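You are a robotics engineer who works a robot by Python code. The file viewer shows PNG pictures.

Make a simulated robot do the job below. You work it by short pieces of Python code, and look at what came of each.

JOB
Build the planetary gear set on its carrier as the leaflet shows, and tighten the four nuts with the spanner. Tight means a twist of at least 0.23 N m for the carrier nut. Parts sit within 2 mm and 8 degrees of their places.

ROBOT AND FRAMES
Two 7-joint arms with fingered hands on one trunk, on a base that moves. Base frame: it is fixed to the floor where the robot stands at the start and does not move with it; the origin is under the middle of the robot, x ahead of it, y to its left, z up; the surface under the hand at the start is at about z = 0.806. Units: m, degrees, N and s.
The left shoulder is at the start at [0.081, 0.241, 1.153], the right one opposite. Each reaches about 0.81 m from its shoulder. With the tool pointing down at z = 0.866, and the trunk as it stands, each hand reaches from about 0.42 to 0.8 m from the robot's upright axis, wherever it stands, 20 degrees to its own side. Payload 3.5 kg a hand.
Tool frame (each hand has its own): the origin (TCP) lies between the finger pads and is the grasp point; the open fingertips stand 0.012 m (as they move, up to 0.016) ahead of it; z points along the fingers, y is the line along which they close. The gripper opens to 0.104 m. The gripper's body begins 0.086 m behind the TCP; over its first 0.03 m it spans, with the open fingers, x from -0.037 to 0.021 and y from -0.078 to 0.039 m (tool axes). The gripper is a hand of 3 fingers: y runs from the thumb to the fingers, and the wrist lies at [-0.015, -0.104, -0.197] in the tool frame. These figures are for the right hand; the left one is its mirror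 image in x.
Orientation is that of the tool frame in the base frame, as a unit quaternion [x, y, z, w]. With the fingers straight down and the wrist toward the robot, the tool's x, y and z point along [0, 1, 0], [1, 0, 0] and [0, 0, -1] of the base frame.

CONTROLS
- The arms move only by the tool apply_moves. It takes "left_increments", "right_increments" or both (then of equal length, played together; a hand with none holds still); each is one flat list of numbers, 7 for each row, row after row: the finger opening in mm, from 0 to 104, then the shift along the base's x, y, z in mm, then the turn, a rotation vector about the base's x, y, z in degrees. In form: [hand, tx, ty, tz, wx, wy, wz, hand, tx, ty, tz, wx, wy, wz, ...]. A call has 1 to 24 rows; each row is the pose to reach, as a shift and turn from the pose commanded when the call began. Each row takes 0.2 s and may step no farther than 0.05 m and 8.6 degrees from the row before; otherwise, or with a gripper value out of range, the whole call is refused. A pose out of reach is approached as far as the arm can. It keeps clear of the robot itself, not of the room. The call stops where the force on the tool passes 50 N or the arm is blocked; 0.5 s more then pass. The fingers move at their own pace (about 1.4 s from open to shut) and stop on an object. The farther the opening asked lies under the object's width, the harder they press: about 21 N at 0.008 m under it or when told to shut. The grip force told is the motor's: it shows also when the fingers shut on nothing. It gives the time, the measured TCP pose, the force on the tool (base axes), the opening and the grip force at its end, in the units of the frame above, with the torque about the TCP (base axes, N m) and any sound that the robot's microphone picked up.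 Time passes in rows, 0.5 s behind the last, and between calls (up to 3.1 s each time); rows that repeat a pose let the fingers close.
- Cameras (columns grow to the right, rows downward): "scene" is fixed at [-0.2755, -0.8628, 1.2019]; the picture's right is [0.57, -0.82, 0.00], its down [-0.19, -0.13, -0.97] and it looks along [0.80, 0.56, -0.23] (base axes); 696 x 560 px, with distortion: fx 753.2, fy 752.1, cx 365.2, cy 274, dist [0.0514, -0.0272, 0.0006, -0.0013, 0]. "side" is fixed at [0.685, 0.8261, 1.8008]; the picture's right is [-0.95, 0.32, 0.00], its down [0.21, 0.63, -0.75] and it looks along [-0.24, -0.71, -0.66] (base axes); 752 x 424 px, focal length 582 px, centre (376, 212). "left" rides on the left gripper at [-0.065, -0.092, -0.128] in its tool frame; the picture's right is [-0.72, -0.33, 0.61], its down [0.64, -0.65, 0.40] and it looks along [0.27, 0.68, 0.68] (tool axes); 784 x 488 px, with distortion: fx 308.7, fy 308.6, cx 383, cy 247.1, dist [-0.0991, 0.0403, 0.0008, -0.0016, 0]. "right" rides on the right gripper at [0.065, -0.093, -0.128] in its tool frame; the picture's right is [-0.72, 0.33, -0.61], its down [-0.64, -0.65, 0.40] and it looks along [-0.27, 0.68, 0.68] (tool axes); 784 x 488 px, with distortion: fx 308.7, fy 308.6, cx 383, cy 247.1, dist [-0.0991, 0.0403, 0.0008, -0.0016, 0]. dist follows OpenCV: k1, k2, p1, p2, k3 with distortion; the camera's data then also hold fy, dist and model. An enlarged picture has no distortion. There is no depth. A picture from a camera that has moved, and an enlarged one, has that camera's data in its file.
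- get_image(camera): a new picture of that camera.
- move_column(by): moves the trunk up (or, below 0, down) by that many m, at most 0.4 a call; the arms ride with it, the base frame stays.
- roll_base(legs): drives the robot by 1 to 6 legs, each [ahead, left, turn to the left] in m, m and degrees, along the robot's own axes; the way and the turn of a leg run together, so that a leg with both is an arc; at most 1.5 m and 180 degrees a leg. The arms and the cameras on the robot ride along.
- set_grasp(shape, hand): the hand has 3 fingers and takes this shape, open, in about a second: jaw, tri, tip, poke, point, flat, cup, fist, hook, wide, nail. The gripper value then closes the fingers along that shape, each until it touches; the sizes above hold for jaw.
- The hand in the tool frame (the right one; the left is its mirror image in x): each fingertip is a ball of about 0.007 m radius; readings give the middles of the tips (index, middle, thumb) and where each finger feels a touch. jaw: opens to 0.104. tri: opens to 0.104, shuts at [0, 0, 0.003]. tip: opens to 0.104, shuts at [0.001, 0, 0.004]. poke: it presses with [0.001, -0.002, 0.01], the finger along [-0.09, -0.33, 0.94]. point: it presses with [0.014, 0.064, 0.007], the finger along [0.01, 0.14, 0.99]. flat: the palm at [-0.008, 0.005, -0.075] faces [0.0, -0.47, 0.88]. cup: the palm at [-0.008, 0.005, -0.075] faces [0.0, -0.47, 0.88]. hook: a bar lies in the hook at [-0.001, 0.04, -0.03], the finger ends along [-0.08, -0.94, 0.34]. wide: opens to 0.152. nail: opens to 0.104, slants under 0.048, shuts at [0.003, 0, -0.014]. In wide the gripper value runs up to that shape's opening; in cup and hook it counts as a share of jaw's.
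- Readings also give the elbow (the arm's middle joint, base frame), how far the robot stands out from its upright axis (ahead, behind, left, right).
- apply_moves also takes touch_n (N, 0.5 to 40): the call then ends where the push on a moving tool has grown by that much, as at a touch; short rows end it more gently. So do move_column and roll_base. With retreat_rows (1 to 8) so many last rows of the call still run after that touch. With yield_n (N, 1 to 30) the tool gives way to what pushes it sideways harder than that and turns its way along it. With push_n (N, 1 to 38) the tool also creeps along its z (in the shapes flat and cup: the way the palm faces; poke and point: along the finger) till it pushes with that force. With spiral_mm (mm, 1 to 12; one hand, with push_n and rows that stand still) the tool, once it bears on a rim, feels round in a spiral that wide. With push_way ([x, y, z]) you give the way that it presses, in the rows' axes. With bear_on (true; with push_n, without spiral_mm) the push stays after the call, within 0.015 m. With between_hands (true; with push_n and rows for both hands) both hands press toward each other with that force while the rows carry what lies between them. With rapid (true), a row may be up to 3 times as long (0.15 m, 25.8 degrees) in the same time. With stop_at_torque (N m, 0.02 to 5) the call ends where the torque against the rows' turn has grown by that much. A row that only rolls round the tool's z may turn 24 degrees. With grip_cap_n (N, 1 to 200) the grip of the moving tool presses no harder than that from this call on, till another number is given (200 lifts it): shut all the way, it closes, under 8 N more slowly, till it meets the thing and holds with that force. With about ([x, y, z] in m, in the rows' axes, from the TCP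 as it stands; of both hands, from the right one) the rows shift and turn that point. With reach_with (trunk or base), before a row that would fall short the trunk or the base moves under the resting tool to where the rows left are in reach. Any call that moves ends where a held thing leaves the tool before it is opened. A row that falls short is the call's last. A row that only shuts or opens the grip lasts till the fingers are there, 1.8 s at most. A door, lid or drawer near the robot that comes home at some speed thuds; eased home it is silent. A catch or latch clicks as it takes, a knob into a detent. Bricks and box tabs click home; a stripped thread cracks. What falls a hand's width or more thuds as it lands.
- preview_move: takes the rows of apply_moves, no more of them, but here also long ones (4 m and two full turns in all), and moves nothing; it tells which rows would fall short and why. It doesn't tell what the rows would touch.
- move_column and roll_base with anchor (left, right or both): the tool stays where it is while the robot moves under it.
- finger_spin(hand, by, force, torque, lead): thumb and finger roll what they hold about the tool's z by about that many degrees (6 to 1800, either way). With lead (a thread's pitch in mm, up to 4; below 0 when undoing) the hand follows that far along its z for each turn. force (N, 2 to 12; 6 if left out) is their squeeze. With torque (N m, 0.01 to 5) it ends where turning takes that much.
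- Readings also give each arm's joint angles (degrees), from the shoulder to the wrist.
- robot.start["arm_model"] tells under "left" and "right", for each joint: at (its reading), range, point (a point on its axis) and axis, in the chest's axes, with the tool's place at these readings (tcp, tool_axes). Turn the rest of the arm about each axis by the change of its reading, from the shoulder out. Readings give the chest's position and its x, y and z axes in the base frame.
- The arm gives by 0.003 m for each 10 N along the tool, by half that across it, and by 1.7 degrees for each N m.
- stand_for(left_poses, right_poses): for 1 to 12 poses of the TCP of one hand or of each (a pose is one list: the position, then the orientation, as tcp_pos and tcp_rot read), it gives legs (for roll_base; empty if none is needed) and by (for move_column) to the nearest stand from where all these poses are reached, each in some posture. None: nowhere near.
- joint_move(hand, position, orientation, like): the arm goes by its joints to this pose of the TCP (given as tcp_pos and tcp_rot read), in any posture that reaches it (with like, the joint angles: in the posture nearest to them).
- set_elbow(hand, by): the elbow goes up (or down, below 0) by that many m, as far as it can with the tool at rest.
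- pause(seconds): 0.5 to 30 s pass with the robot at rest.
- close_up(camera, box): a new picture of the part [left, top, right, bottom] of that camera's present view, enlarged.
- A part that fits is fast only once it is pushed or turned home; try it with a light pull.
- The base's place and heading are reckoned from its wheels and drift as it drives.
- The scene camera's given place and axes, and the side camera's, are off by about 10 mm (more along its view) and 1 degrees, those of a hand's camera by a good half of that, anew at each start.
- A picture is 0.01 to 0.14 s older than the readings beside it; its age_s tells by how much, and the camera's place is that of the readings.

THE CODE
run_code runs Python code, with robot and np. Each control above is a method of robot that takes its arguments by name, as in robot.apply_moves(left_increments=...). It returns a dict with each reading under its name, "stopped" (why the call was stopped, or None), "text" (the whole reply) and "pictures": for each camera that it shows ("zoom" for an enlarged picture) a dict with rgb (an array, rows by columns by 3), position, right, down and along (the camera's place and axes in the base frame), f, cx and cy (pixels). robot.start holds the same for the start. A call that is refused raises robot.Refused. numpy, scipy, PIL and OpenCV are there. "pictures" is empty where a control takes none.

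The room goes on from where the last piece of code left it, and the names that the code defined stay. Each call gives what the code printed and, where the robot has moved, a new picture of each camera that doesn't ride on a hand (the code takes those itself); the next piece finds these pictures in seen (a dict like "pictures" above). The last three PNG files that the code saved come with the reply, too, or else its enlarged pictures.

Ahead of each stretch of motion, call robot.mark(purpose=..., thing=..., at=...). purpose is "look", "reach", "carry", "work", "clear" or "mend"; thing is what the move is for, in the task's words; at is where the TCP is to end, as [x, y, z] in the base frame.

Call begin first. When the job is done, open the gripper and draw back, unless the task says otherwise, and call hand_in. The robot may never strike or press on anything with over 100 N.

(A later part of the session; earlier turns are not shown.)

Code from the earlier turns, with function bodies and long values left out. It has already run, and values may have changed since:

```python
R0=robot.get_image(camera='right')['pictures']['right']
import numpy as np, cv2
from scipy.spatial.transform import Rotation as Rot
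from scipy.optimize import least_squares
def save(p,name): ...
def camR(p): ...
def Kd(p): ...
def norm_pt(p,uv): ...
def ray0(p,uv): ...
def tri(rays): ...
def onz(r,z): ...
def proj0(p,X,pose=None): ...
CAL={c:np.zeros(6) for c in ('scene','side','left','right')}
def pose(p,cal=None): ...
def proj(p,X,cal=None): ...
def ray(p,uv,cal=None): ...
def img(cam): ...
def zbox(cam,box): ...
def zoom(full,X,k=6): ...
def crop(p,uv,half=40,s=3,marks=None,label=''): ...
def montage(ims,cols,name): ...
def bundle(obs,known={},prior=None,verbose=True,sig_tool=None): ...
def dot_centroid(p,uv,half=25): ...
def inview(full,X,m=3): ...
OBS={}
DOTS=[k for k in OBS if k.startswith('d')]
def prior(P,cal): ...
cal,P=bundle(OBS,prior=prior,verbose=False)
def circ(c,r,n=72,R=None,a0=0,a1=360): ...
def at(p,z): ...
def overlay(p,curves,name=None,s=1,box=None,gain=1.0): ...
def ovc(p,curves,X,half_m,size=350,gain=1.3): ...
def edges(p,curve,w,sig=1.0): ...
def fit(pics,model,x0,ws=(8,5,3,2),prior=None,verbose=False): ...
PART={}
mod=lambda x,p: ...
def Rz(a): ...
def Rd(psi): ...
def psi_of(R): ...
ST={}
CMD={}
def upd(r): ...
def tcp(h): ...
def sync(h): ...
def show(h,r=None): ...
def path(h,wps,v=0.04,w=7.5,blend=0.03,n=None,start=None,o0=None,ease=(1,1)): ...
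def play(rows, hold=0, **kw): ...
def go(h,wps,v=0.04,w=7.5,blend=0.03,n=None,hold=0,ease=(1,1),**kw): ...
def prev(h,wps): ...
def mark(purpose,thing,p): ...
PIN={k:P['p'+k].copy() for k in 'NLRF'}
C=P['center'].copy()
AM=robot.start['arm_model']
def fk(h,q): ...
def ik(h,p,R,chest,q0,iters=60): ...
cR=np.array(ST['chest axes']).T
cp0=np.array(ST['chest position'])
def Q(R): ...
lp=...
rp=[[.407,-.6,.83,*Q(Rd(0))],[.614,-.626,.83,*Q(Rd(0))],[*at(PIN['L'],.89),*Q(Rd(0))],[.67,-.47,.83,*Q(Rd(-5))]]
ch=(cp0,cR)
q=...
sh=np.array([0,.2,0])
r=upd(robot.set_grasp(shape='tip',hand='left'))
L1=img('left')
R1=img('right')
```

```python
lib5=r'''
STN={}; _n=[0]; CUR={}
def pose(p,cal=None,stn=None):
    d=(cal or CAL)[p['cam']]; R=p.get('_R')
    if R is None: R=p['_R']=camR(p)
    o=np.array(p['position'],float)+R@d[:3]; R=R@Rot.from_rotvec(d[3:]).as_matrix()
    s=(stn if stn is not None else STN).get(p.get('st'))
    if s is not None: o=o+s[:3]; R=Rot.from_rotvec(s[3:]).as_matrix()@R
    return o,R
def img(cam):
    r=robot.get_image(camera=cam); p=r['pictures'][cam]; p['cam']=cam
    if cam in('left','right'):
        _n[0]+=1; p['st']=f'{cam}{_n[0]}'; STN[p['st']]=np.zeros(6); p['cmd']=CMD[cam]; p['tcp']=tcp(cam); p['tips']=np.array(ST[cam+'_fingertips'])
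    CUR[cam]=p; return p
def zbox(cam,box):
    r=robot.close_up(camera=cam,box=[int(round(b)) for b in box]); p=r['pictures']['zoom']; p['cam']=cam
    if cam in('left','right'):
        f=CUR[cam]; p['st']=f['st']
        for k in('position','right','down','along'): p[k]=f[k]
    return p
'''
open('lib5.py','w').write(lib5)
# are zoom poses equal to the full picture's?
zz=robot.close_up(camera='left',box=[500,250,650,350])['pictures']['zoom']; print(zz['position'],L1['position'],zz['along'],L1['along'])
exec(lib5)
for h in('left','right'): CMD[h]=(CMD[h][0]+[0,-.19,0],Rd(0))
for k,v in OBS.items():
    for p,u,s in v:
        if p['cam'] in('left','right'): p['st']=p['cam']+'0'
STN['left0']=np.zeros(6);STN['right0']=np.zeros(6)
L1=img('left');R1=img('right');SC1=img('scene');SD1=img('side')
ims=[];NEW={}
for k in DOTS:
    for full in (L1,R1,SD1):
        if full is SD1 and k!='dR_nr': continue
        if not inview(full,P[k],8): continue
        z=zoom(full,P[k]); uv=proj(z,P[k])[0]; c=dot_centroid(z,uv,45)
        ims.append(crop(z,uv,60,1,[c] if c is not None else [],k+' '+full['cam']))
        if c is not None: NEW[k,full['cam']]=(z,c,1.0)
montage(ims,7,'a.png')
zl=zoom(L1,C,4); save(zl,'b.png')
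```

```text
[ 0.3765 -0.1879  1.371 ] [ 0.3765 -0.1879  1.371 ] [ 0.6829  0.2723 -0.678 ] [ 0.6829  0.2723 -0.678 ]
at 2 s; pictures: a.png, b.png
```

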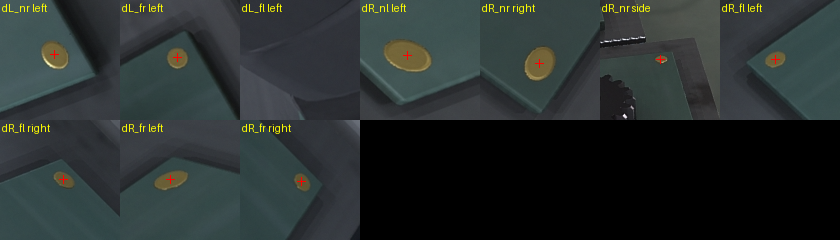

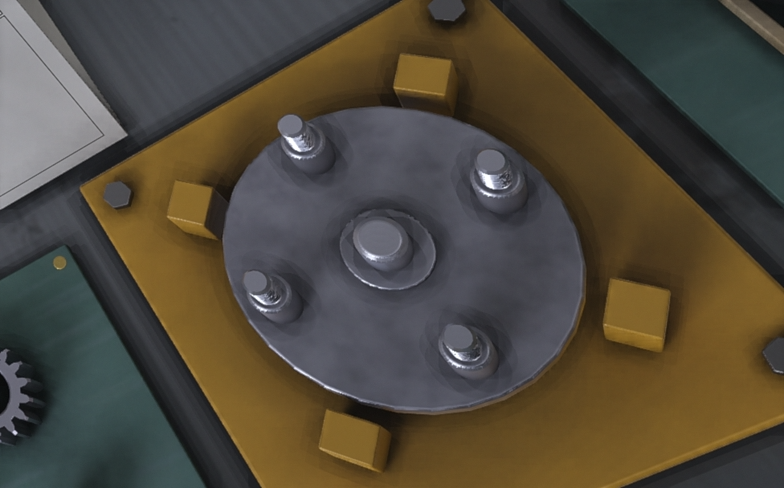

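```python
for (k,cam),o in NEW.items():
    if k!='dL_fl': OBS[k].append(o)
OBS['dR_nr']=[o for o in OBS['dR_nr'] if o[0] is not R0]
for k,uv in (('pF',(290,125)),('pR',(490.5,162)),('pN',(458,337)),('pL',(256,282)),('center',(379,239))): OBS[k].append((zl,uv,1))
for k in ('w1','w4','g1','g3','g4','spider','nut1','spring'): OBS.pop(k)
lib6=r'''
SG={'scene':[.01,.01,.015]+[np.radians(.8)]*3,'side':[.01,.01,.015]+[np.radians(.8)]*3,'left':[.004,.004,.006]+[np.radians(.5)]*3,'right':[.004,.004,.006]+[np.radians(.5)]*3}
def bundle2(obs,P0,prior=None,verbose=True):
    names=list(obs); cams=list(CAL); sts=sorted({p['st'] for v in obs.values() for p,u,s in v if 'st' in p})
    x0=np.r_[np.concatenate([CAL[c] for c in cams]),np.concatenate([STN[s] for s in sts]),np.concatenate([P0[k] for k in names])]
    n1=24+6*len(sts)
    def un(x): return {c:x[6*i:6*i+6] for i,c in enumerate(cams)},{s:x[24+6*i:30+6*i] for i,s in enumerate(sts)},{k:x[n1+3*i:n1+3+3*i] for i,k in enumerate(names)}
    def f(x):
        cal,stn,P=un(x); r=[]; cache={}
        for k,v in obs.items():
            for p,u,s in v:
                key=p.get('st',p['cam'])
                if key not in cache: cache[key]=pose(p,cal,stn)
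                r+=list((proj0(p,P[k],cache[key])[0]-np.array(u))/s*2)
        for c in cams: r+=list(cal[c]/np.array(SG[c]))
        for s in sts: r+=list(stn[s]/np.array([.003,.003,.001,.002,.002,.005] if s in('left0','right0') else [.001]*3+[.002]*3))
        if prior: r+=list(prior(P,cal,stn))
        return np.array(r)
    s=least_squares(f,x0,loss='soft_l1',f_scale=2,x_scale=.01); cal,stn,P=un(s.x)
    if verbose:
        for k,v in obs.items(): print(k,P[k],'max res %.1f'%max(np.abs(proj0(p,P[k],pose(p,cal,stn))[0]-np.array(u)).max() for p,u,_ in v))
        for c in cams: print(c,(cal[c][:3]*1000).round(1),np.degrees(cal[c][3:]).round(2))
        for c in sts: print(c,(stn[c][:3]*1000).round(1),np.degrees(stn[c][3:]).round(2))
    return cal,stn,P
def rigid(A,B,scale=True):
    a=A-A.mean(0);b=B-B.mean(0); U,S,Vt=np.linalg.svd(b.T@a); D=np.diag([1,1,np.linalg.det(U@Vt)]); R=U@D@Vt; s=(S*np.diag(D)).sum()/(a*a).sum() if scale else 1
    return lambda X:s*(np.array(X)-A.mean(0))@R.T+B.mean(0)
'''
open('lib6.py','w').write(lib6); exec(lib6)
def prior(P,cal,stn):
    z=np.array([P[k][2] for k in DOTS]); r=list((z-z.mean())/0.0001)
    r+=[(np.linalg.norm(P['pN']-P['pF'])-.09)/.0002,(np.linalg.norm(P['pL']-P['pR'])-.09)/.0002]
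    return r
Pold=dict(P)
cal,stn,P=bundle2(OBS,P,prior); CAL.update(cal); STN.update(stn)
ks=[k for k in P if k.startswith('dL') or k.startswith('p')]
T=rigid(np.array([Pold[k] for k in ks]),np.array([P[k] for k in ks]))
print(max(np.abs(T(Pold[k])-P[k]).max() for k in ks))
for k in PART: PART[k][:3]=T(PART[k][:3])
PIN={k:P['p'+k].copy() for k in 'NLRF'}; C=at(np.mean(list(PIN.values()),0),P['center'][2])
print(C,PART['w1'])
```

```text
dL_nr [ 0.4026 -0.0796  0.8115] max res 0.3
dL_nl [0.4312 0.2408 0.8116] max res 0.3
dL_fr [ 0.5783 -0.0954  0.8115] max res 0.3
dL_fl [0.6069 0.225  0.8115] max res 0.1
dR_nl [ 0.3809 -0.3233  0.8116] max res 0.9
dR_nr [ 0.3513 -0.6533  0.8116] max res 0.1
dR_fl [ 0.7508 -0.3561  0.8116] max res 0.5
dR_fr [ 0.7213 -0.6861  0.8115] max res 0.3
center [ 0.4997 -0.211   0.8625] max res 1.1
bolt_nr [ 0.4121 -0.2837  0.8201] max res 1.0
bolt_nl [ 0.4267 -0.1245  0.82  ] max res 0.9
bolt_fr [ 0.5721 -0.2978  0.8193] max res 1.2
pN [ 0.4548 -0.207   0.8871] max res 1.0
pL [ 0.5037 -0.1663  0.8869] max res 0.5
pR [ 0.4957 -0.2559  0.887 ] max res 0.7
pF [ 0.5445 -0.215   0.8871] max res 0.8
scene [-2.5 -3.   0.7] [-0.14  0.18  0.56]
side [  0.    2.3 -12.8] [-0.59 -0.17 -0.94]
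left [ 0.7 -3.1 -7.9] [-0.57  0.07  0.1 ]
right [-3.8  0.1  4.7] [-0.14 -0.13  0.33]
left0 [-0.   1.  -0.5] [-0.01 -0.07  0.02]
left1 [-0.  -0.3  0.7] [0.02 0.09 0.01]
right0 [-0.1  0.3  0. ] [ 0.04 -0.01 -0.12]
right2 [ 0.   0.1 -0.3] [-0.02  0.02  0.01]
0.00010859853106948147
[ 0.4997 -0.211   0.8625] [ 0.4348 -0.0341  0.822   0.015   0.0082]
at 2 s; pictures: none, as the robot has not moved
```

```python
w1=PART['w1'][:3]
print(prev('left',[(w1+[0,0,.1],-5),(w1+[0,0,.03],-5)])['text'])
mark('reach','first washer',w1)
r=go('left',[(w1+[0,0,.12],-5,42),(w1+[0,0,.028],-5,42)],blend=.06)
print(ST['left_fingertips'],ST['left_joint angles'],ST['chest position'])
L2=img('left'); save(L2,'a.png')
SC1=img('scene');SD1=img('side')
a=zoom(SC1,w1+[0,0,.015]);b=zoom(SD1,w1+[0,0,.015]);save(a,'b.png');save(b,'c.png')
```

```text
every row is in reach
left fingertips at the last pose, as now bent (base frame): [[0.493, -0.038, 0.849], [0.432, -0.023, 0.898], [0.377, -0.027, 0.85]]
t=5.6 left tcp [ 0.4352 -0.0305  0.848 ] psi -4.8 err [ 0.4  3.6 -2. ] [0.1 0.1 0.2] F [-0.1, 0.3, -0.1] T [-0.01, 0.03, 0.02] open 0.0422 grip 0.0 | stopped: None
    ["left joints allow a turn about the tool's z of: [60.0, -90.0]"]
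[[-0.0002, 0.0275, 0.0044], [0.0095, -0.0036, -0.0469], [0.0, -0.0286, 0.0035]] [88.8, 49.3, -103.0, 134.2, 32.0, -77.7, 90.1] [0.0615, -0.1882, 1.1554]
at 6 s; pictures: scene, side, a.png, b.png, c.png
```

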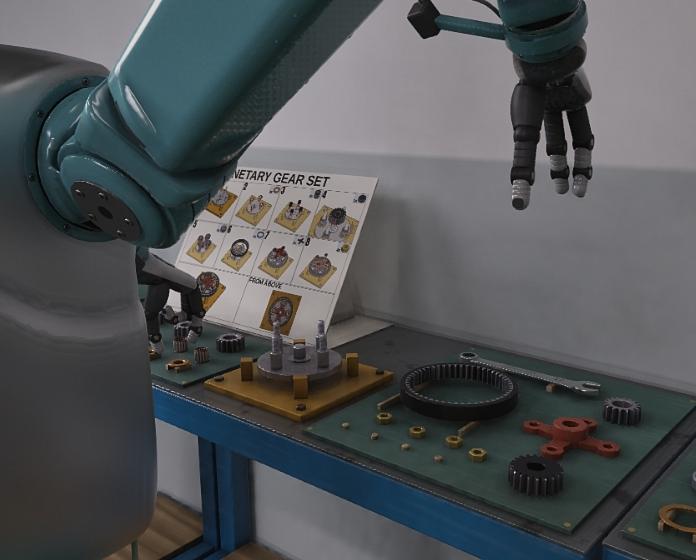

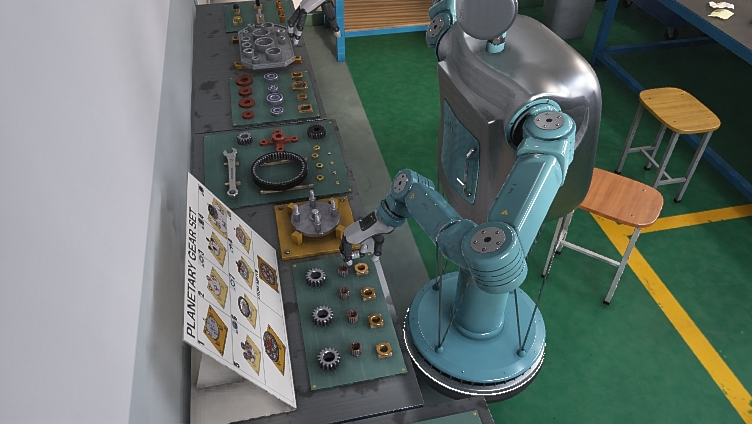

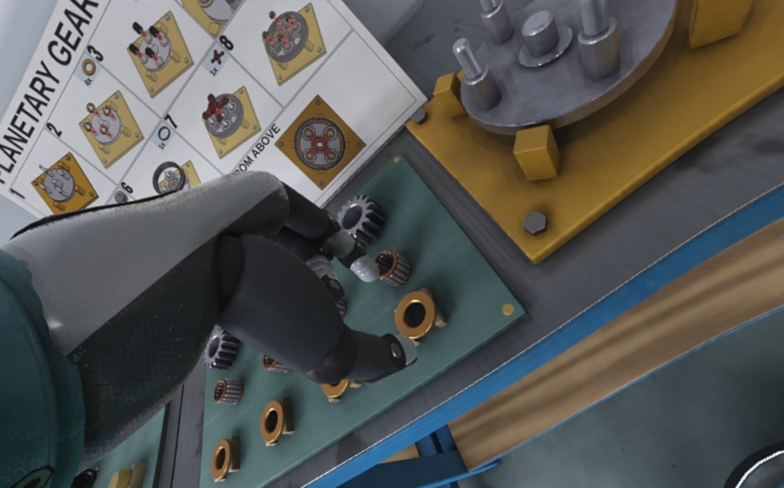

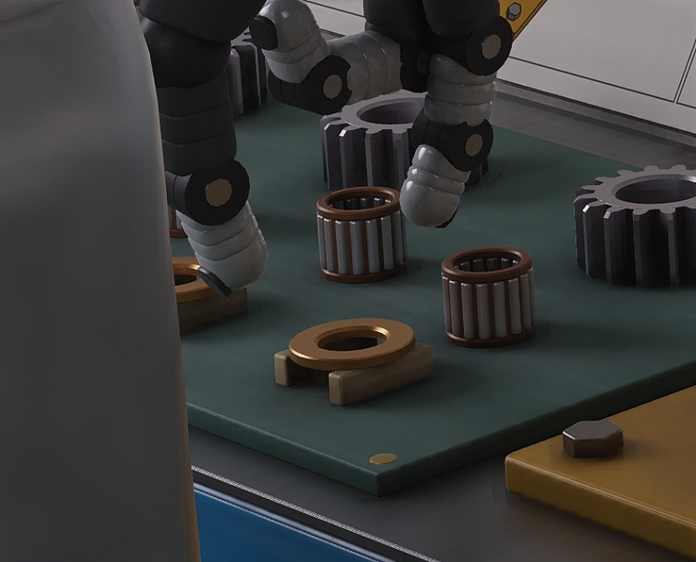

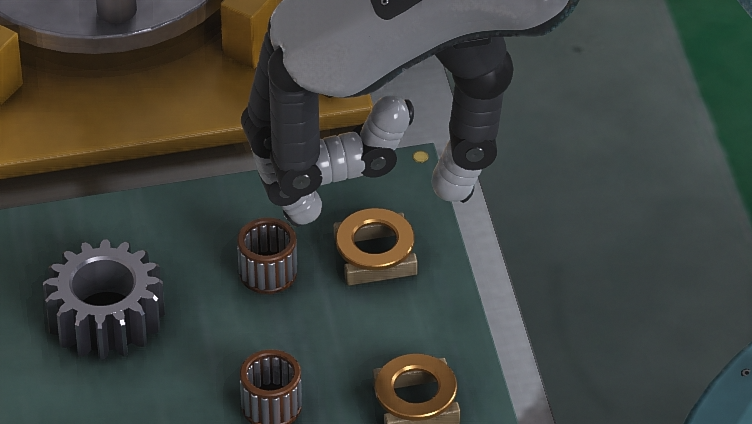

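```python
for psi in (-75,-85,-95,85):
    print(psi,prev('left',[(w1+[0,0,.028],psi),(w1+[0,0,.003],psi),(w1+[0,0,.1],psi),(at(PIN['N'],.92),psi),(at(PIN['N'],.85),psi)])['text'].split('\n')[0])
def box3(c,psi,lx,ly,z):
    R=Rz(psi); q=[(-lx,-ly),(lx,-ly),(lx,ly),(-lx,ly),(-lx,-ly)]
    pts=np.vstack([np.linspace([*q[i],0],[*q[i+1],0],25) for i in range(4)])
    return at(c,z)+pts@R.T
BA=-5.1
cur=[circ(w1,.015)]+[box3(w1+Rz(BA)@[0,s*.0115,0],BA,.016,.0025,z) for s in(1,-1) for z in (.8195,)]
def ball(p,c,r):
    o,R=pose(p); d=(c-o)/np.linalg.norm(c-o); a=np.cross(d,[.1,.2,1]);a/=np.linalg.norm(a); return circ(c,r,60,np.array([a,np.cross(d,a),d]).T)
p,R=tcp('left'); tips=p+np.array(ST['left_fingertips'])@R.T
zl=zoom(L2,w1+[0,0,.015],3)
montage([ovc(q,cur+[ball(q,t,.007) for t in tips[[0,2]]],w1+[0,0,.015],.045,size=520) for q in (a,b,zl)],2,'a.png')
```

```text
-75 every row is in reach
-85 every row is in reach
-95 every row is in reach
85 every row is in reach
at 6 s; pictures: scene, side, a.png
```

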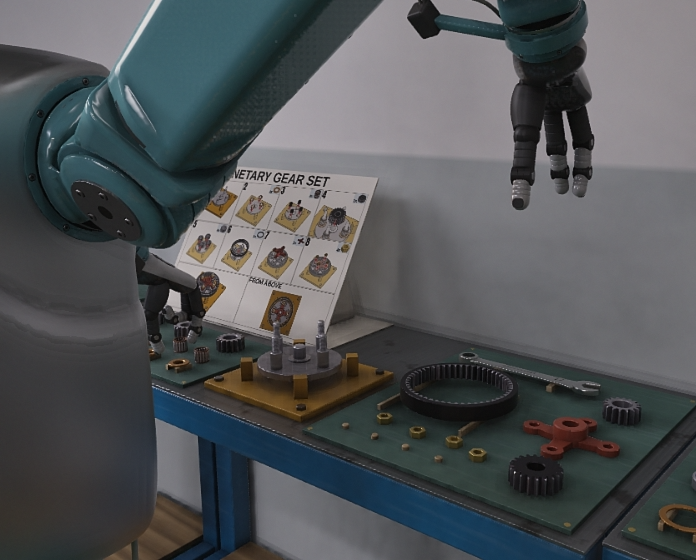

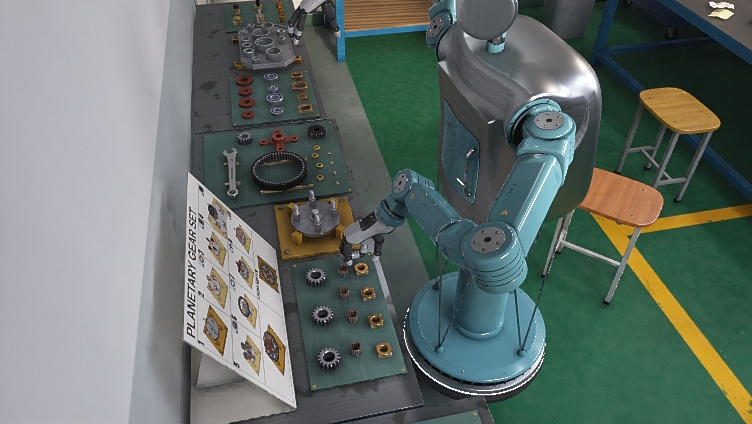

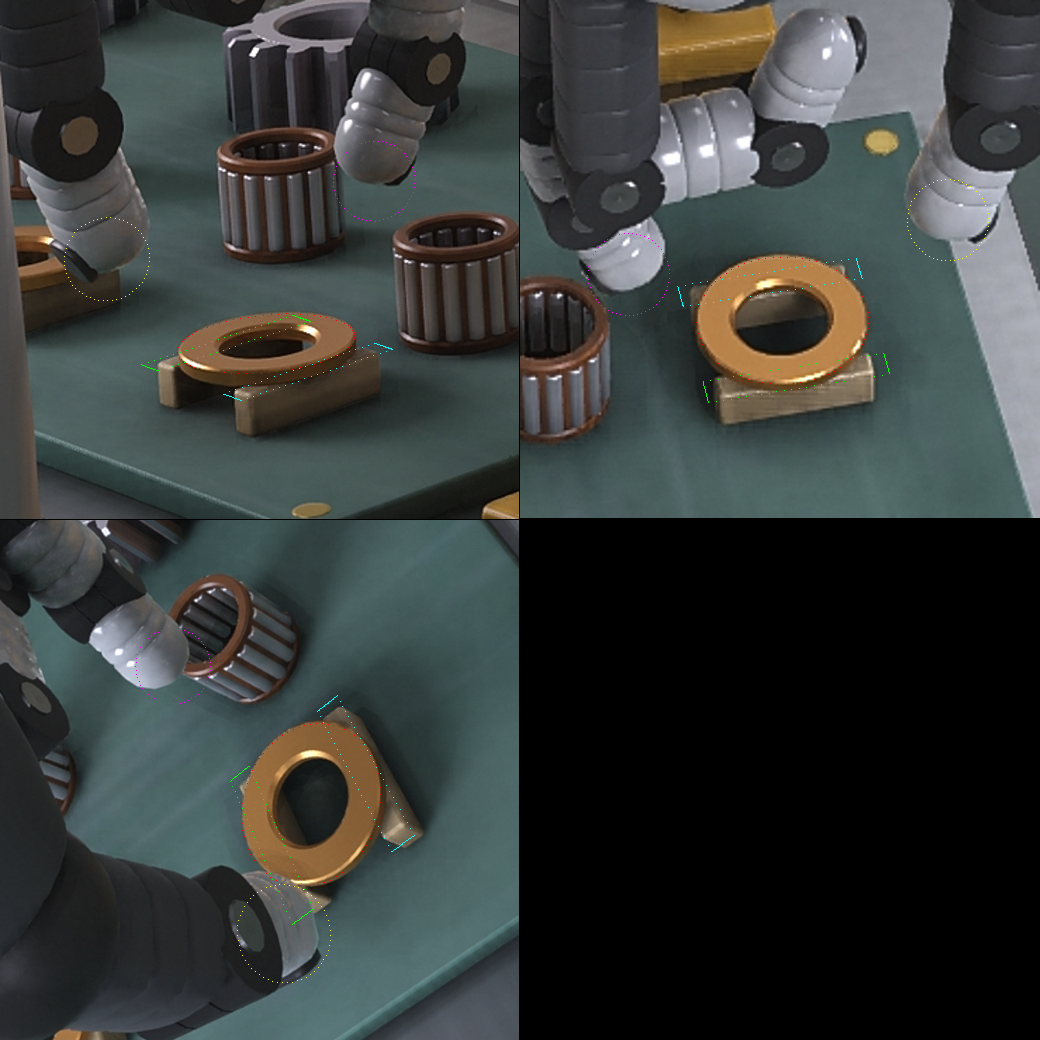

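```python
def crop_to_uv(p,X,half_m,size,xy):
    o,R=pose(p); h=half_m*p['f']/((np.array(X)-o)@R[:,2]); u,v=proj(p,X)[0]; s=size/(2*h)
    return (np.array(xy,float)+.5)/s-.5+[int(u-h),int(v-h)]
Xc=w1+[0,0,.015]
TIPOBS=[(a,0,crop_to_uv(a,Xc,.045,520,(377,145)),L2),(a,2,crop_to_uv(a,Xc,.045,520,(106,235)),L2),
        (b,0,crop_to_uv(b,Xc,.045,520,(624-520,254)),L2),(b,2,crop_to_uv(b,Xc,.045,520,(949-520,202)),L2),
        (zl,0,crop_to_uv(zl,Xc,.045,520,(152,651-520)),L2)]
ims=[]
for k in ('dL_nr','dL_fr'):
    z=zoom(L2,P[k]); uv=proj(z,P[k])[0]; c=dot_centroid(z,uv,70); OBS[k].append((z,c,1.5)); ims.append(crop(z,uv,100,1,[c,uv],k))
zp=zoom(L2,P['pL'],6); ims.append(crop(zp,proj(zp,P['pL'])[0],100,2,[proj(zp,P['pL'])[0]]))
montage(ims,3,'a.png')
x=fit([zp],lambda x,p:[circ([x[0],x[1],P['pL'][2]],x[2])],[*P['pL'][:2],.0039],ws=(14,8,4,2),verbose=True); print(x)
OBS['pL'].append((zp,proj(zp,at(x,P['pL'][2]))[0],1.5))
# washer centres as common points
for k in ('w1','w3','w4'):
    z=zoom(L2,PART[k][:3],5)
    x=fit([z],lambda x,p:[circ([x[0],x[1],PART[k][2]-dz],r) for r,dz in((.015,.0005),(.0082,0))],PART[k][:2],ws=(20,10,5,3),verbose=True); print(k,x,PART[k][:2])
    ims.append(ovc(z,[circ(at(x,PART[k][2]),r) for r in(.015,.0082)],PART[k][:3],.025,400))
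montage(ims,3,'a.png')
for q in (L1,L2,R1): 
    p,R=q['tcp']; print(R.T@(q['position']-p),Rot.from_matrix(R.T@camR(q)).as_rotvec(degrees=True),Rot.from_matrix(q['cmd'][1].T@camR(q)).as_rotvec(degrees=True))
```

```text
med res 0.06 n 72 of 73
[ 0.5042 -0.1664  0.004 ]
  med res 0.34 n 127 of 146
w1 [ 0.4348 -0.0346] [ 0.4348 -0.0341]
  med res 0.65 n 127 of 146
w3 [0.4484 0.1145] [0.4483 0.1156]
  med res 0.72 n 139 of 146
w4 [0.4558 0.1902] [0.455  0.1904]
[-0.0649 -0.0923 -0.1301] [ -38.9764  -47.9145 -134.4226] [ -39.0686  -47.8894 -134.5669]
[-0.0655 -0.0929 -0.1288] [ -38.8935  -47.8898 -134.3488] [ -39.0689  -47.7184 -134.5249]
[ 0.0644 -0.0918 -0.1289] [-38.8538  48.0883 134.3675] [-38.7615  48.1131 134.2232]
at 6 s; pictures: a.png
```

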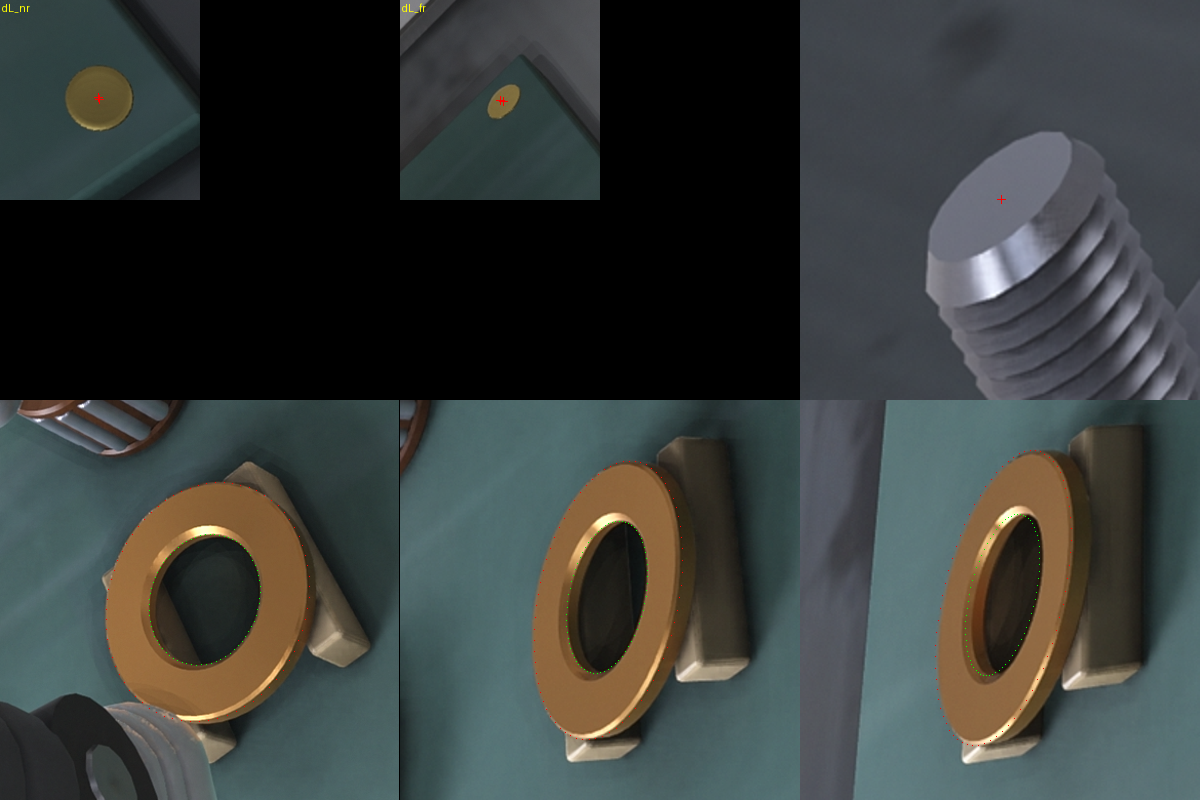

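```python
lib7=r'''
MOUNT={'left':(np.array([-.065,-.0925,-.129]),Rot.from_rotvec([-38.95,-47.95,-134.4],degrees=True).as_matrix()),
       'right':(np.array([.065,-.0925,-.129]),Rot.from_rotvec([-38.95,47.95,134.4],degrees=True).as_matrix())}
def tool_of(p,cal=None,stn=None):
    o,R=pose(p,cal,stn); d=(cal or CAL)[p['cam']]
    Rn=R@Rot.from_rotvec(d[3:]).as_matrix().T; on=o-Rn@d[:3]
    mp,mR=MOUNT[p['cam']]; Rt=Rn@mR.T
    return on-Rt@mp,Rt
def ball(p,c,r):
    o,R=pose(p); d=(c-o)/np.linalg.norm(c-o); a=np.cross(d,[.1,.2,1]);a/=np.linalg.norm(a); return circ(c,r,60,np.array([a,np.cross(d,a),d]).T)
def prior(P,cal,stn):
    z=np.array([P[k][2] for k in DOTS]); r=list((z-z.mean())/0.0001)+[(z.mean()-.8062)/.001]
    r+=[(np.linalg.norm(P['pN']-P['pF'])-.09)/.0002,(np.linalg.norm(P['pL']-P['pR'])-.09)/.0002]
    for p,i,uv,f in TIPOBS:
        t,Rt=tool_of(f,cal,stn); X=t+Rt@f['tips'][i]; o,R=pose(p,cal,stn)
        r+=list((proj0(p,X,(o,R))[0]-uv)/p['f']*np.linalg.norm(X-o)/.0007)
    return r
def rebundle(verbose=True):
    global P,PIN,C
    Pold=dict(P); cal,stn,P=bundle2(OBS,P,prior,verbose); CAL.update(cal); STN.update(stn)
    ks=[k for k in P if k in Pold]
    T=rigid(np.array([Pold[k] for k in ks]),np.array([P[k] for k in ks]))
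    for k in PART: PART[k][:3]=T(PART[k][:3])
    PIN={k:P['p'+k].copy() for k in 'NLRF'}; C=at(np.mean(list(PIN.values()),0),P['center'][2])
    print('shift',(T(C)-C)*1000,'C',C)
'''
open('lib7.py','w').write(lib7); exec(lib7)
rebundle()
w1=PART['w1'][:3]; t,Rt=tool_of(L2); print('tool',t,psi_of(Rt),'cmd',CMD['left'][0],'read',tcp('left')[0],'w1',w1)
tips=t+L2['tips']@Rt.T
montage([ovc(q,[circ(w1,.015)]+[ball(q,t_,.007) for t_ in tips[[0,2]]],w1+[0,0,.02],.045,size=520) for q in (a,b,zl)],2,'a.png')
```

```text
dL_nr [ 0.4018 -0.0802  0.8062] max res 0.2
dL_nl [0.4302 0.2401 0.8063] max res 0.2
dL_fr [ 0.5774 -0.0959  0.8062] max res 0.4
dL_fl [0.6059 0.2245 0.8062] max res 0.0
dR_nl [ 0.3802 -0.3238  0.8063] max res 0.9
dR_nr [ 0.3509 -0.6537  0.8063] max res 0.1
dR_fl [ 0.7501 -0.3563  0.8063] max res 0.5
dR_fr [ 0.7209 -0.6863  0.8062] max res 0.4
center [ 0.4988 -0.2115  0.8572] max res 1.1
bolt_nr [ 0.4114 -0.2842  0.8148] max res 1.0
bolt_nl [ 0.4259 -0.1251  0.8148] max res 0.9
bolt_fr [ 0.5714 -0.2982  0.814 ] max res 1.2
pN [ 0.454  -0.2076  0.8818] max res 1.0
pL [ 0.5028 -0.1668  0.8817] max res 0.6
pR [ 0.4949 -0.2564  0.8817] max res 0.8
pF [ 0.5436 -0.2155  0.8818] max res 0.8
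scene [-2.   2.3  1.4] [-0.14  0.15  0.55]
side [ 1.2  5.6 -8.5] [-0.59 -0.19 -0.97]
left [ 5.4 -0.3 -5.2] [-0.55 -0.05  0.06]
right [-6.9  2.8  8.2] [-0.12 -0.14  0.31]
left0 [ 0.1  0.8 -0.2] [-0.02 -0.02  0.01]
left1 [ 0.2 -0.2  0.9] [-0.01  0.14 -0.01]
left3 [-0.1 -0.1 -0.2] [ 0.04 -0.17  0.02]
right0 [-0.5  0.3 -0.1] [ 0.03 -0.02 -0.12]
right2 [-0.   0.  -0.3] [-0.02  0.03  0.01]
shift [-0.7779 -0.4851 -5.3   ] C [ 0.4988 -0.2116  0.8572]
tool [ 0.4349 -0.031   0.8478] -4.834504170916755 cmd [ 0.4348 -0.0341  0.85  ] read [ 0.4352 -0.0305  0.848 ] w1 [ 0.4339 -0.0347  0.8167]
at 6 s; pictures: a.png
```

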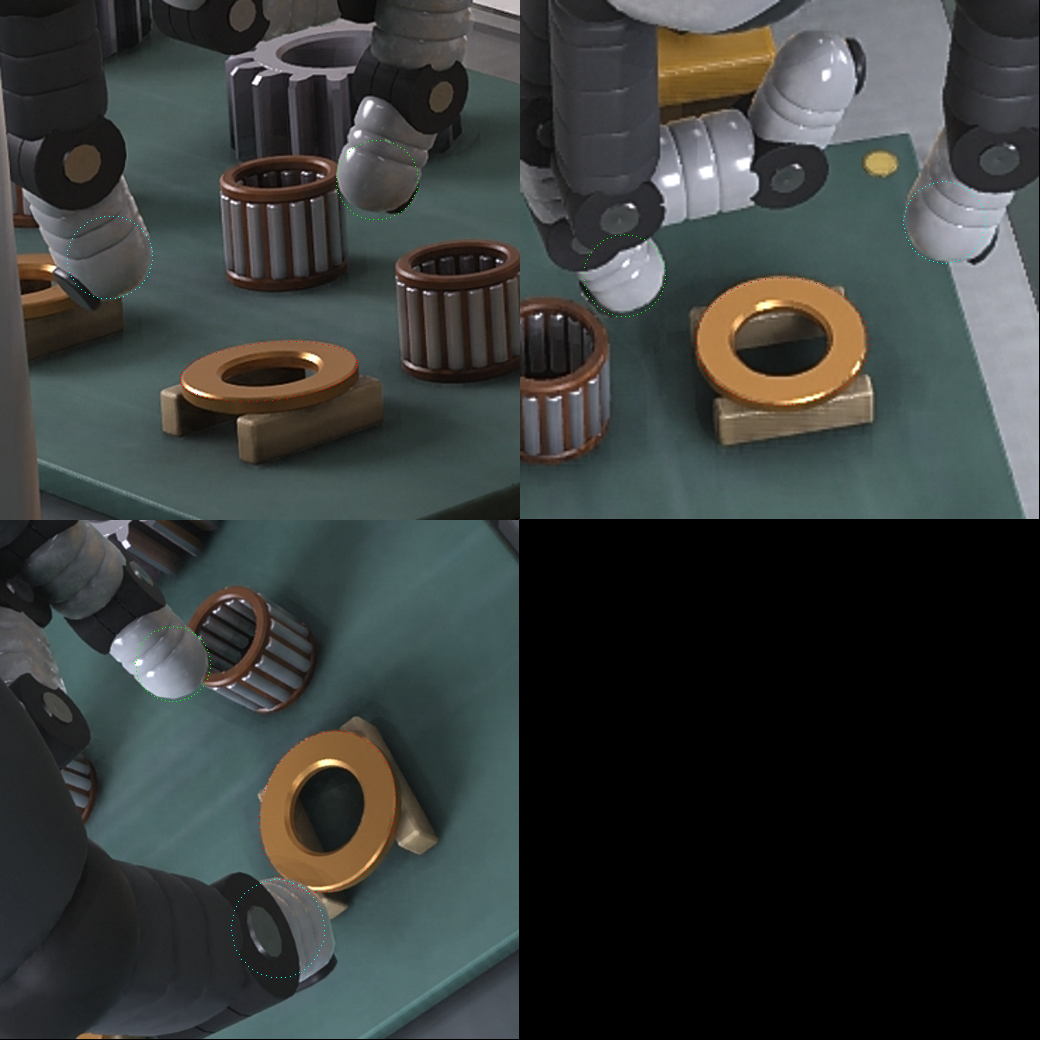

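```python
lib8=r'''
def locate(full,extra=(),verbose=True,k=6):
    """pose of a hand camera from mat dots and stud tops in view; returns the tool pose"""
    st=full['st']; O=list(extra); used=[]
    for kk in DOTS:
        if inview(full,P[kk],12):
            o,R=pose(full); dist=np.linalg.norm(P[kk]-o)
            if dist>.42: continue
            z=zoom(full,P[kk]); uv=proj(z,P[kk])[0]; c=dot_centroid(z,uv,int(min(90,z['f']*.009/dist)))
            if c is not None and np.linalg.norm(c-uv)/z['f']*dist<.003:
                px=z['rgb'][int(c[1]),int(c[0])].astype(float)
                if px[0]>px[2]*1.4 and px[1]>px[2]*1.25: O.append((z,P[kk],c)); used.append(kk)
    for kk in FREEPINS:
        X=PIN[kk]
        if inview(full,X,12):
            z=zoom(full,X); o,R=pose(full); sc=z['f']/np.linalg.norm(X-o)
            mod=lambda x,p:[circ([x[0],x[1],X[2]],.004,48)]
            best=None
            for dx,dy in((0,0),(.0012,0),(-.0012,0),(0,.0012),(0,-.0012)):
                x=fit([z],mod,X[:2]+[dx,dy],ws=(round(sc*.001),5,2)); q,n,wt=edges(z,mod(x,z)[0],3); e=np.abs(((proj(z,mod(x,z)[0])-q)*n).sum(1)); good=((e<.9)&(wt>0)).mean()
                if best is None or good>best[0]: best=(good,x)
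                if good>.8: break
            if best[0]>.6 and np.linalg.norm(best[1]-X[:2])<.004: O.append((z,X,proj(z,at(best[1],X[2]))[0])); used.append(kk)
    def f(s):
        r=[proj0(z,X,pose(z,None,{st:s}))[0]-c for z,X,c in O]
        return np.r_[np.ravel(r)/.8,s/np.array([.001]*3+[.002]*3)]
    s=least_squares(f,STN[st],x_scale=1e-3,loss='soft_l1',f_scale=2); STN[st]=s.x; full['locobs']=O
    t,Rt=tool_of(full)
    if verbose: print('loc',used,'maxres %.1f'%(np.abs(s.fun[:-6]).max()*.8 if O else 0),'stn',(s.x[:3]*1000).round(1),np.degrees(s.x[3:]).round(2),'tool',t,'minus cmd',((t-CMD[full['cam']][0])*1000).round(1),Rot.from_matrix(Rt@CMD[full['cam']][1].T).as_rotvec(degrees=True).round(2))
    return t,Rt
FREEPINS=list('NLRF')
'''
open('lib8.py','w').write(lib8); exec(lib8)
CMD['left']=(t,CMD['left'][1])
def tipmid(h): 
    tp=np.array(ST[h+'_fingertips']); return (tp[0]+tp[2])/2
psi=-90; g=at(w1,.8160)-Rd(psi)@tipmid('left')
mark('reach','first washer',g)
r=go('left',[(at(g,.842),psi,40),(g,psi,40)],w=8,blend=.012)
L3=img('left'); t,Rt=locate(L3); print(ST['left_fingertips'])
tips=t+L3['tips']@Rt.T; print(tips[[0,2]],tips[[0,2]].mean(0)-w1)
SC1=img('scene');SD1=img('side')
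montage([ovc(q,[circ(w1,.015)]+[ball(q,t_,.007) for t_ in tips[[0,2]]],w1,.04,size=520) for q in (zoom(SC1,w1),zoom(SD1,w1),zoom(L3,w1,3))],2,'a.png')
```

```text
t=8.9 left tcp [ 0.435  -0.0368  0.8211] psi -89.7 err [ 1.  -1.6  1.2] [-0.2 -0.   0.3] F [0.3, 0.2, -0.4] T [0.01, 0.0, 0.03] open 0.0411 grip 0.0 | stopped: None
    ["left joints allow a turn about the tool's z of: [160.0, -10.0]"]
loc ['dL_nr', 'dR_nl', 'N', 'R'] maxres 0.6 stn [-0.2 -2.5 -0.3] [-0.12  0.26 -0.07] tool [ 0.4335 -0.0371  0.8207] minus cmd [-0.5 -1.9  0.8] [-0.08  0.17  0.3 ]
[[0.0001, 0.0264, 0.0033], [0.0095, -0.0036, -0.0469], [0.0002, -0.0275, 0.0029]]
[[ 0.4338 -0.0635  0.8175]
 [ 0.4336 -0.0096  0.8178]] [-0.0002 -0.0019  0.0009]
at 9 s; pictures: scene, side, a.png
```

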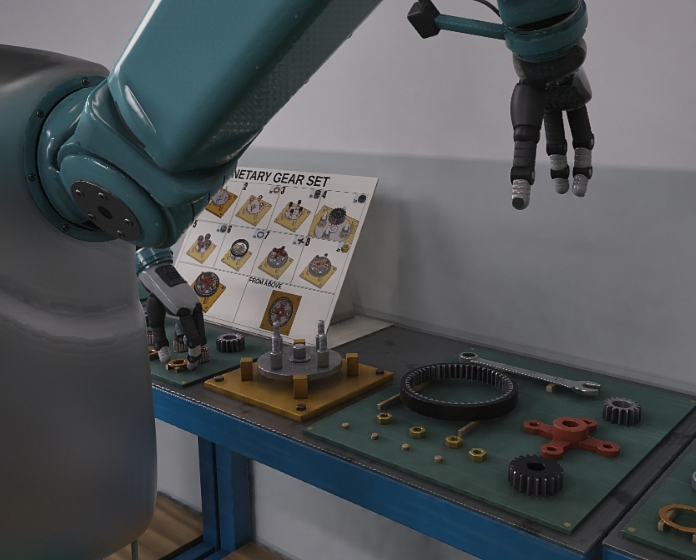

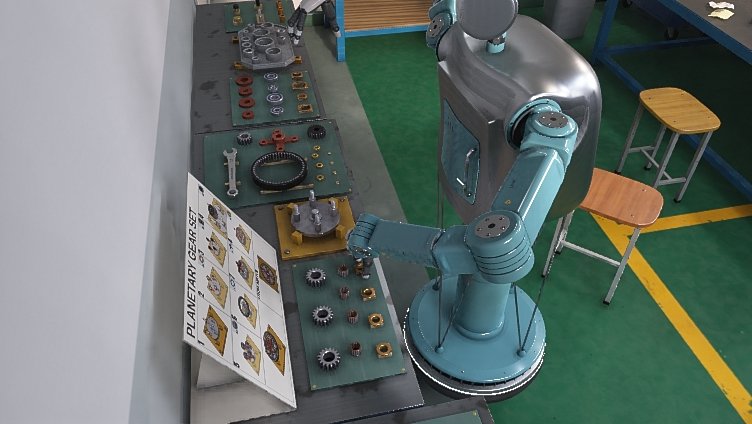

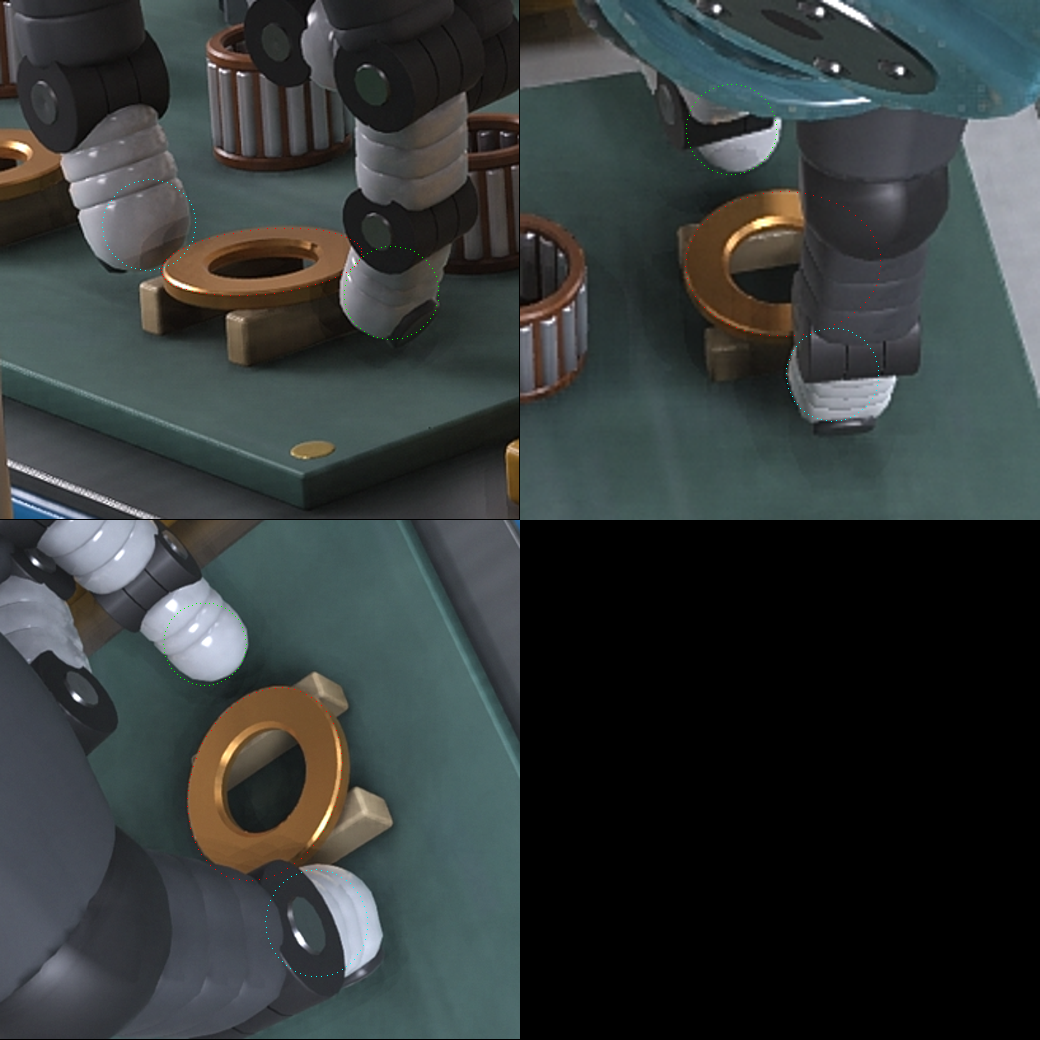

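```python
CMD['left']=(t,CMD['left'][1])
g=at(w1,.8160)-Rd(psi)@np.array([0.0001,-.0005,.0035])
rows=path('left',[(g,psi,37)],n=1); rows=np.vstack([rows,rows]); rows[1,0]=20
r=play({'left':rows},hold=1,grip_cap_n=8)
print(ST['left_fingertips'],r['text'])
L4=img('left'); t,Rt=locate(L4); tips=t+L4['tips']@Rt.T
SC1=img('scene')
montage([ovc(q,[circ(w1,.015)]+[ball(q,t_,.007) for t_ in tips[[0,2]]],w1,.04,size=520) for q in (zoom(SC1,w1),zoom(L4,w1,3))],2,'a.png')
```

```text
t=10.6 left tcp [ 0.4351 -0.0348  0.8219] psi -89.7 err [1.3 0.4 2.4] [ 0.  -0.2  0.3] F [0.5, 0.1, 4.4] T [0.06, 0.0, 0.01] open 0.0252 grip 8.0 | stopped: None
    ["left joints allow a turn about the tool's z of: [160.0, -10.0]"]
[[0.0004, 0.0175, 0.004], [0.0089, -0.0033, -0.0542], [-0.0003, -0.0198, 0.0019]] clock: 10.6
left_tcp_pos: [0.4351, -0.0348, 0.8219]
left_tcp_rot: [1.0, 0.003, 0.002, 0.0]
left_wrist_force: [0.5, 0.1, 4.4]
left_mean force: [-0.18, -0.2, 2.09]
left_ft_torque: [0.06, 0.0, 0.01]
left_opening: 0.0252
left_finger_force: 8.0
left_shape: tip
left_fingertips: [[0.0004, 0.0175, 0.004], [0.0089, -0.0033, -0.0542], [-0.0003, -0.0198, 0.0019]]
left_touch: [[-0.0002, 0.0139, 0.0035], -, [0.0003, -0.0145, 0.0053]]
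left_joint angles: [98.5, 50.9, -114.1, 107.1, 112.1, -37.6, -51.5]
left_elbow: [0.2905, 0.2714, 1.1326]
right_tcp_pos: [0.3861, -0.6047, 1.1107]
right_tcp_rot: [0.706, 0.708, 0.0, 0.0]
right_wrist_force: [-0.7, 0.3, 0.1]
right_mean force: [0.11, 0.04, -0.04]
right_ft_torque: [0.01, 0.01, 0.0]
right_opening: 0.1034
right_finger_force: 0.1
right_shape: jaw
right_fingertips: [[0.0063, 0.0586, 0.0035], [-0.011, 0.0589, 0.0042], [0.0004, -0.0588, 0.0019]]
right_joint angles: [45.1, 125.5, -21.7, 125.6, 110.6, -52.7, 22.0]
right_elbow: [0.0079, -0.6799, 1.3003]
left joints allow a turn about the tool's z of: [160.0, -10.0]
trunk travel left (down, up): [-0.25, 0.504]
robot x, y, heading: [0.002, -0.19, 0.2]
stands out: [0.503, 0.24, 0.531, 0.566]
chest position: [0.0611, -0.1883, 1.1556]
chest axes: [[0.9853, 0.0029, -0.1711], [-0.0029, 1.0, 0.0001], [0.1711, 0.0004, 0.9853]]
loc ['dL_nr', 'dL_fr', 'dR_nl'] maxres 0.2 stn [-0.4 -1.1 -0.6] [-0.01  0.04  0.05] tool [ 0.4333 -0.035   0.8224] minus cmd [-0.5  0.2  2.9] [-0.01 -0.12  0.35]
at 11 s; pictures: scene, side, a.png
```

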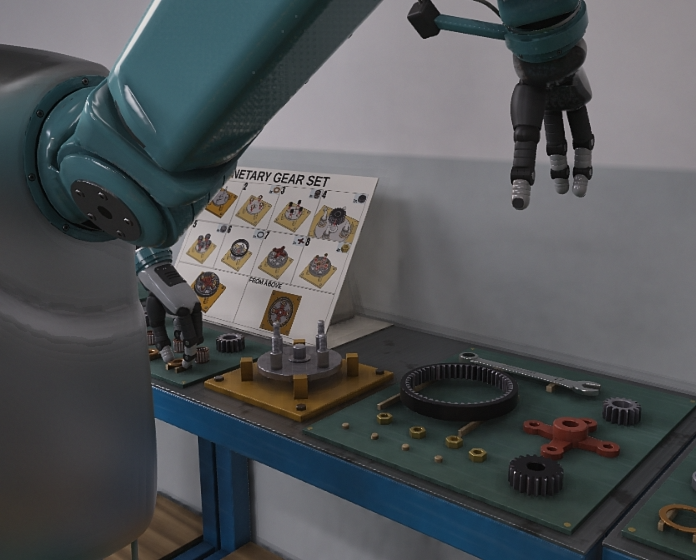

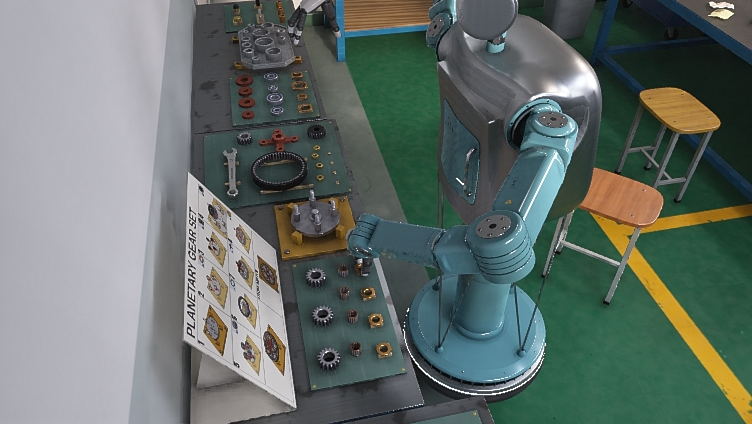

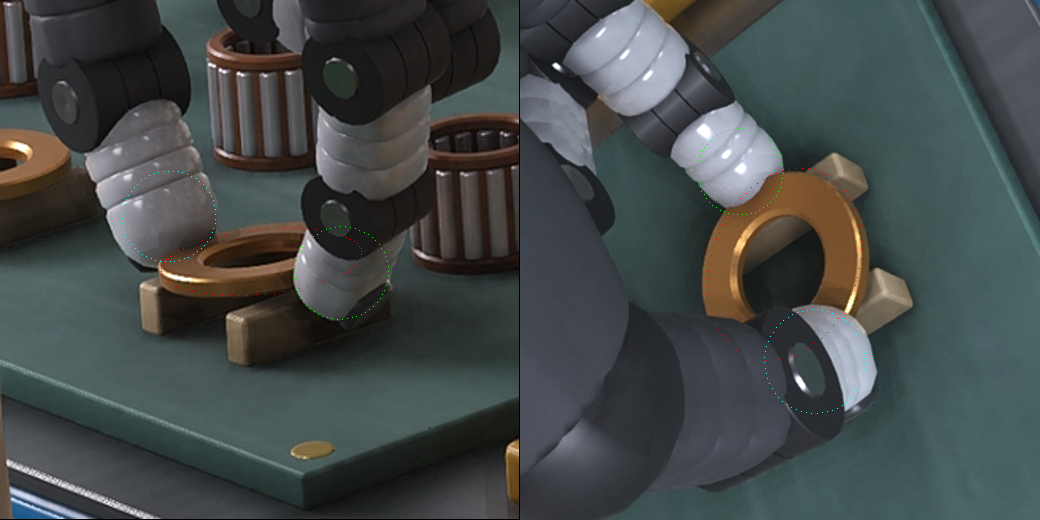

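```python
mark('carry','first washer',at(PIN['N'],.848))
r=go('left',[(CMD['left'][0]+[0,0,.022],None,None)],v=.008)
print(ST['left_fingertips'],ST.get('left_touch'))
L4=img('left'); t,Rt=locate(L4); tips=t+L4['tips']@Rt.T
SC1=img('scene'); X=t+Rt@[0,0,.006]
pics=[zoom(SC1,X),zoom(L4,X,4)]
montage([ovc(q,[circ(X,.015)]+[ball(q,t_,.007) for t_ in tips[[0,2]]],X,.03,size=520) for q in pics],2,'a.png')
```

```text
t=12.3 left tcp [ 0.4342 -0.0323  0.84  ] psi -89.7 err [ 0.4  2.9 -1.5] [ 0.  -0.1  0.3] F [-0.1, 1.0, -0.4] T [-0.01, 0.03, -0.06] open 0.0177 grip 0.0 | stopped: stopped in row 6 (left hand): the held thing left the tool; the commanded pose is now the measured one
    ["left joints allow a turn about the tool's z of: [160.0, -10.0]", 'stopped in row 6 (left hand): the held thing left the tool; the commanded pose is now the measured one']
[[0.0006, 0.0166, 0.0037], [0.0087, -0.0042, -0.0514], [0.0005, -0.0184, 0.0031]] [[-0.0002, 0.0139, 0.0035], None, [0.0003, -0.0145, 0.0053]]
loc ['dL_nr', 'dL_fr', 'N', 'R'] maxres 0.8 stn [-0.3 -2.2 -0.4] [ 0.15 -0.05  0.01] tool [ 0.4327 -0.0344  0.8397] minus cmd [-1.5 -2.1 -0.3] [ 0.09 -0.02  0.1 ]
at 12 s; pictures: scene, side, a.png
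```

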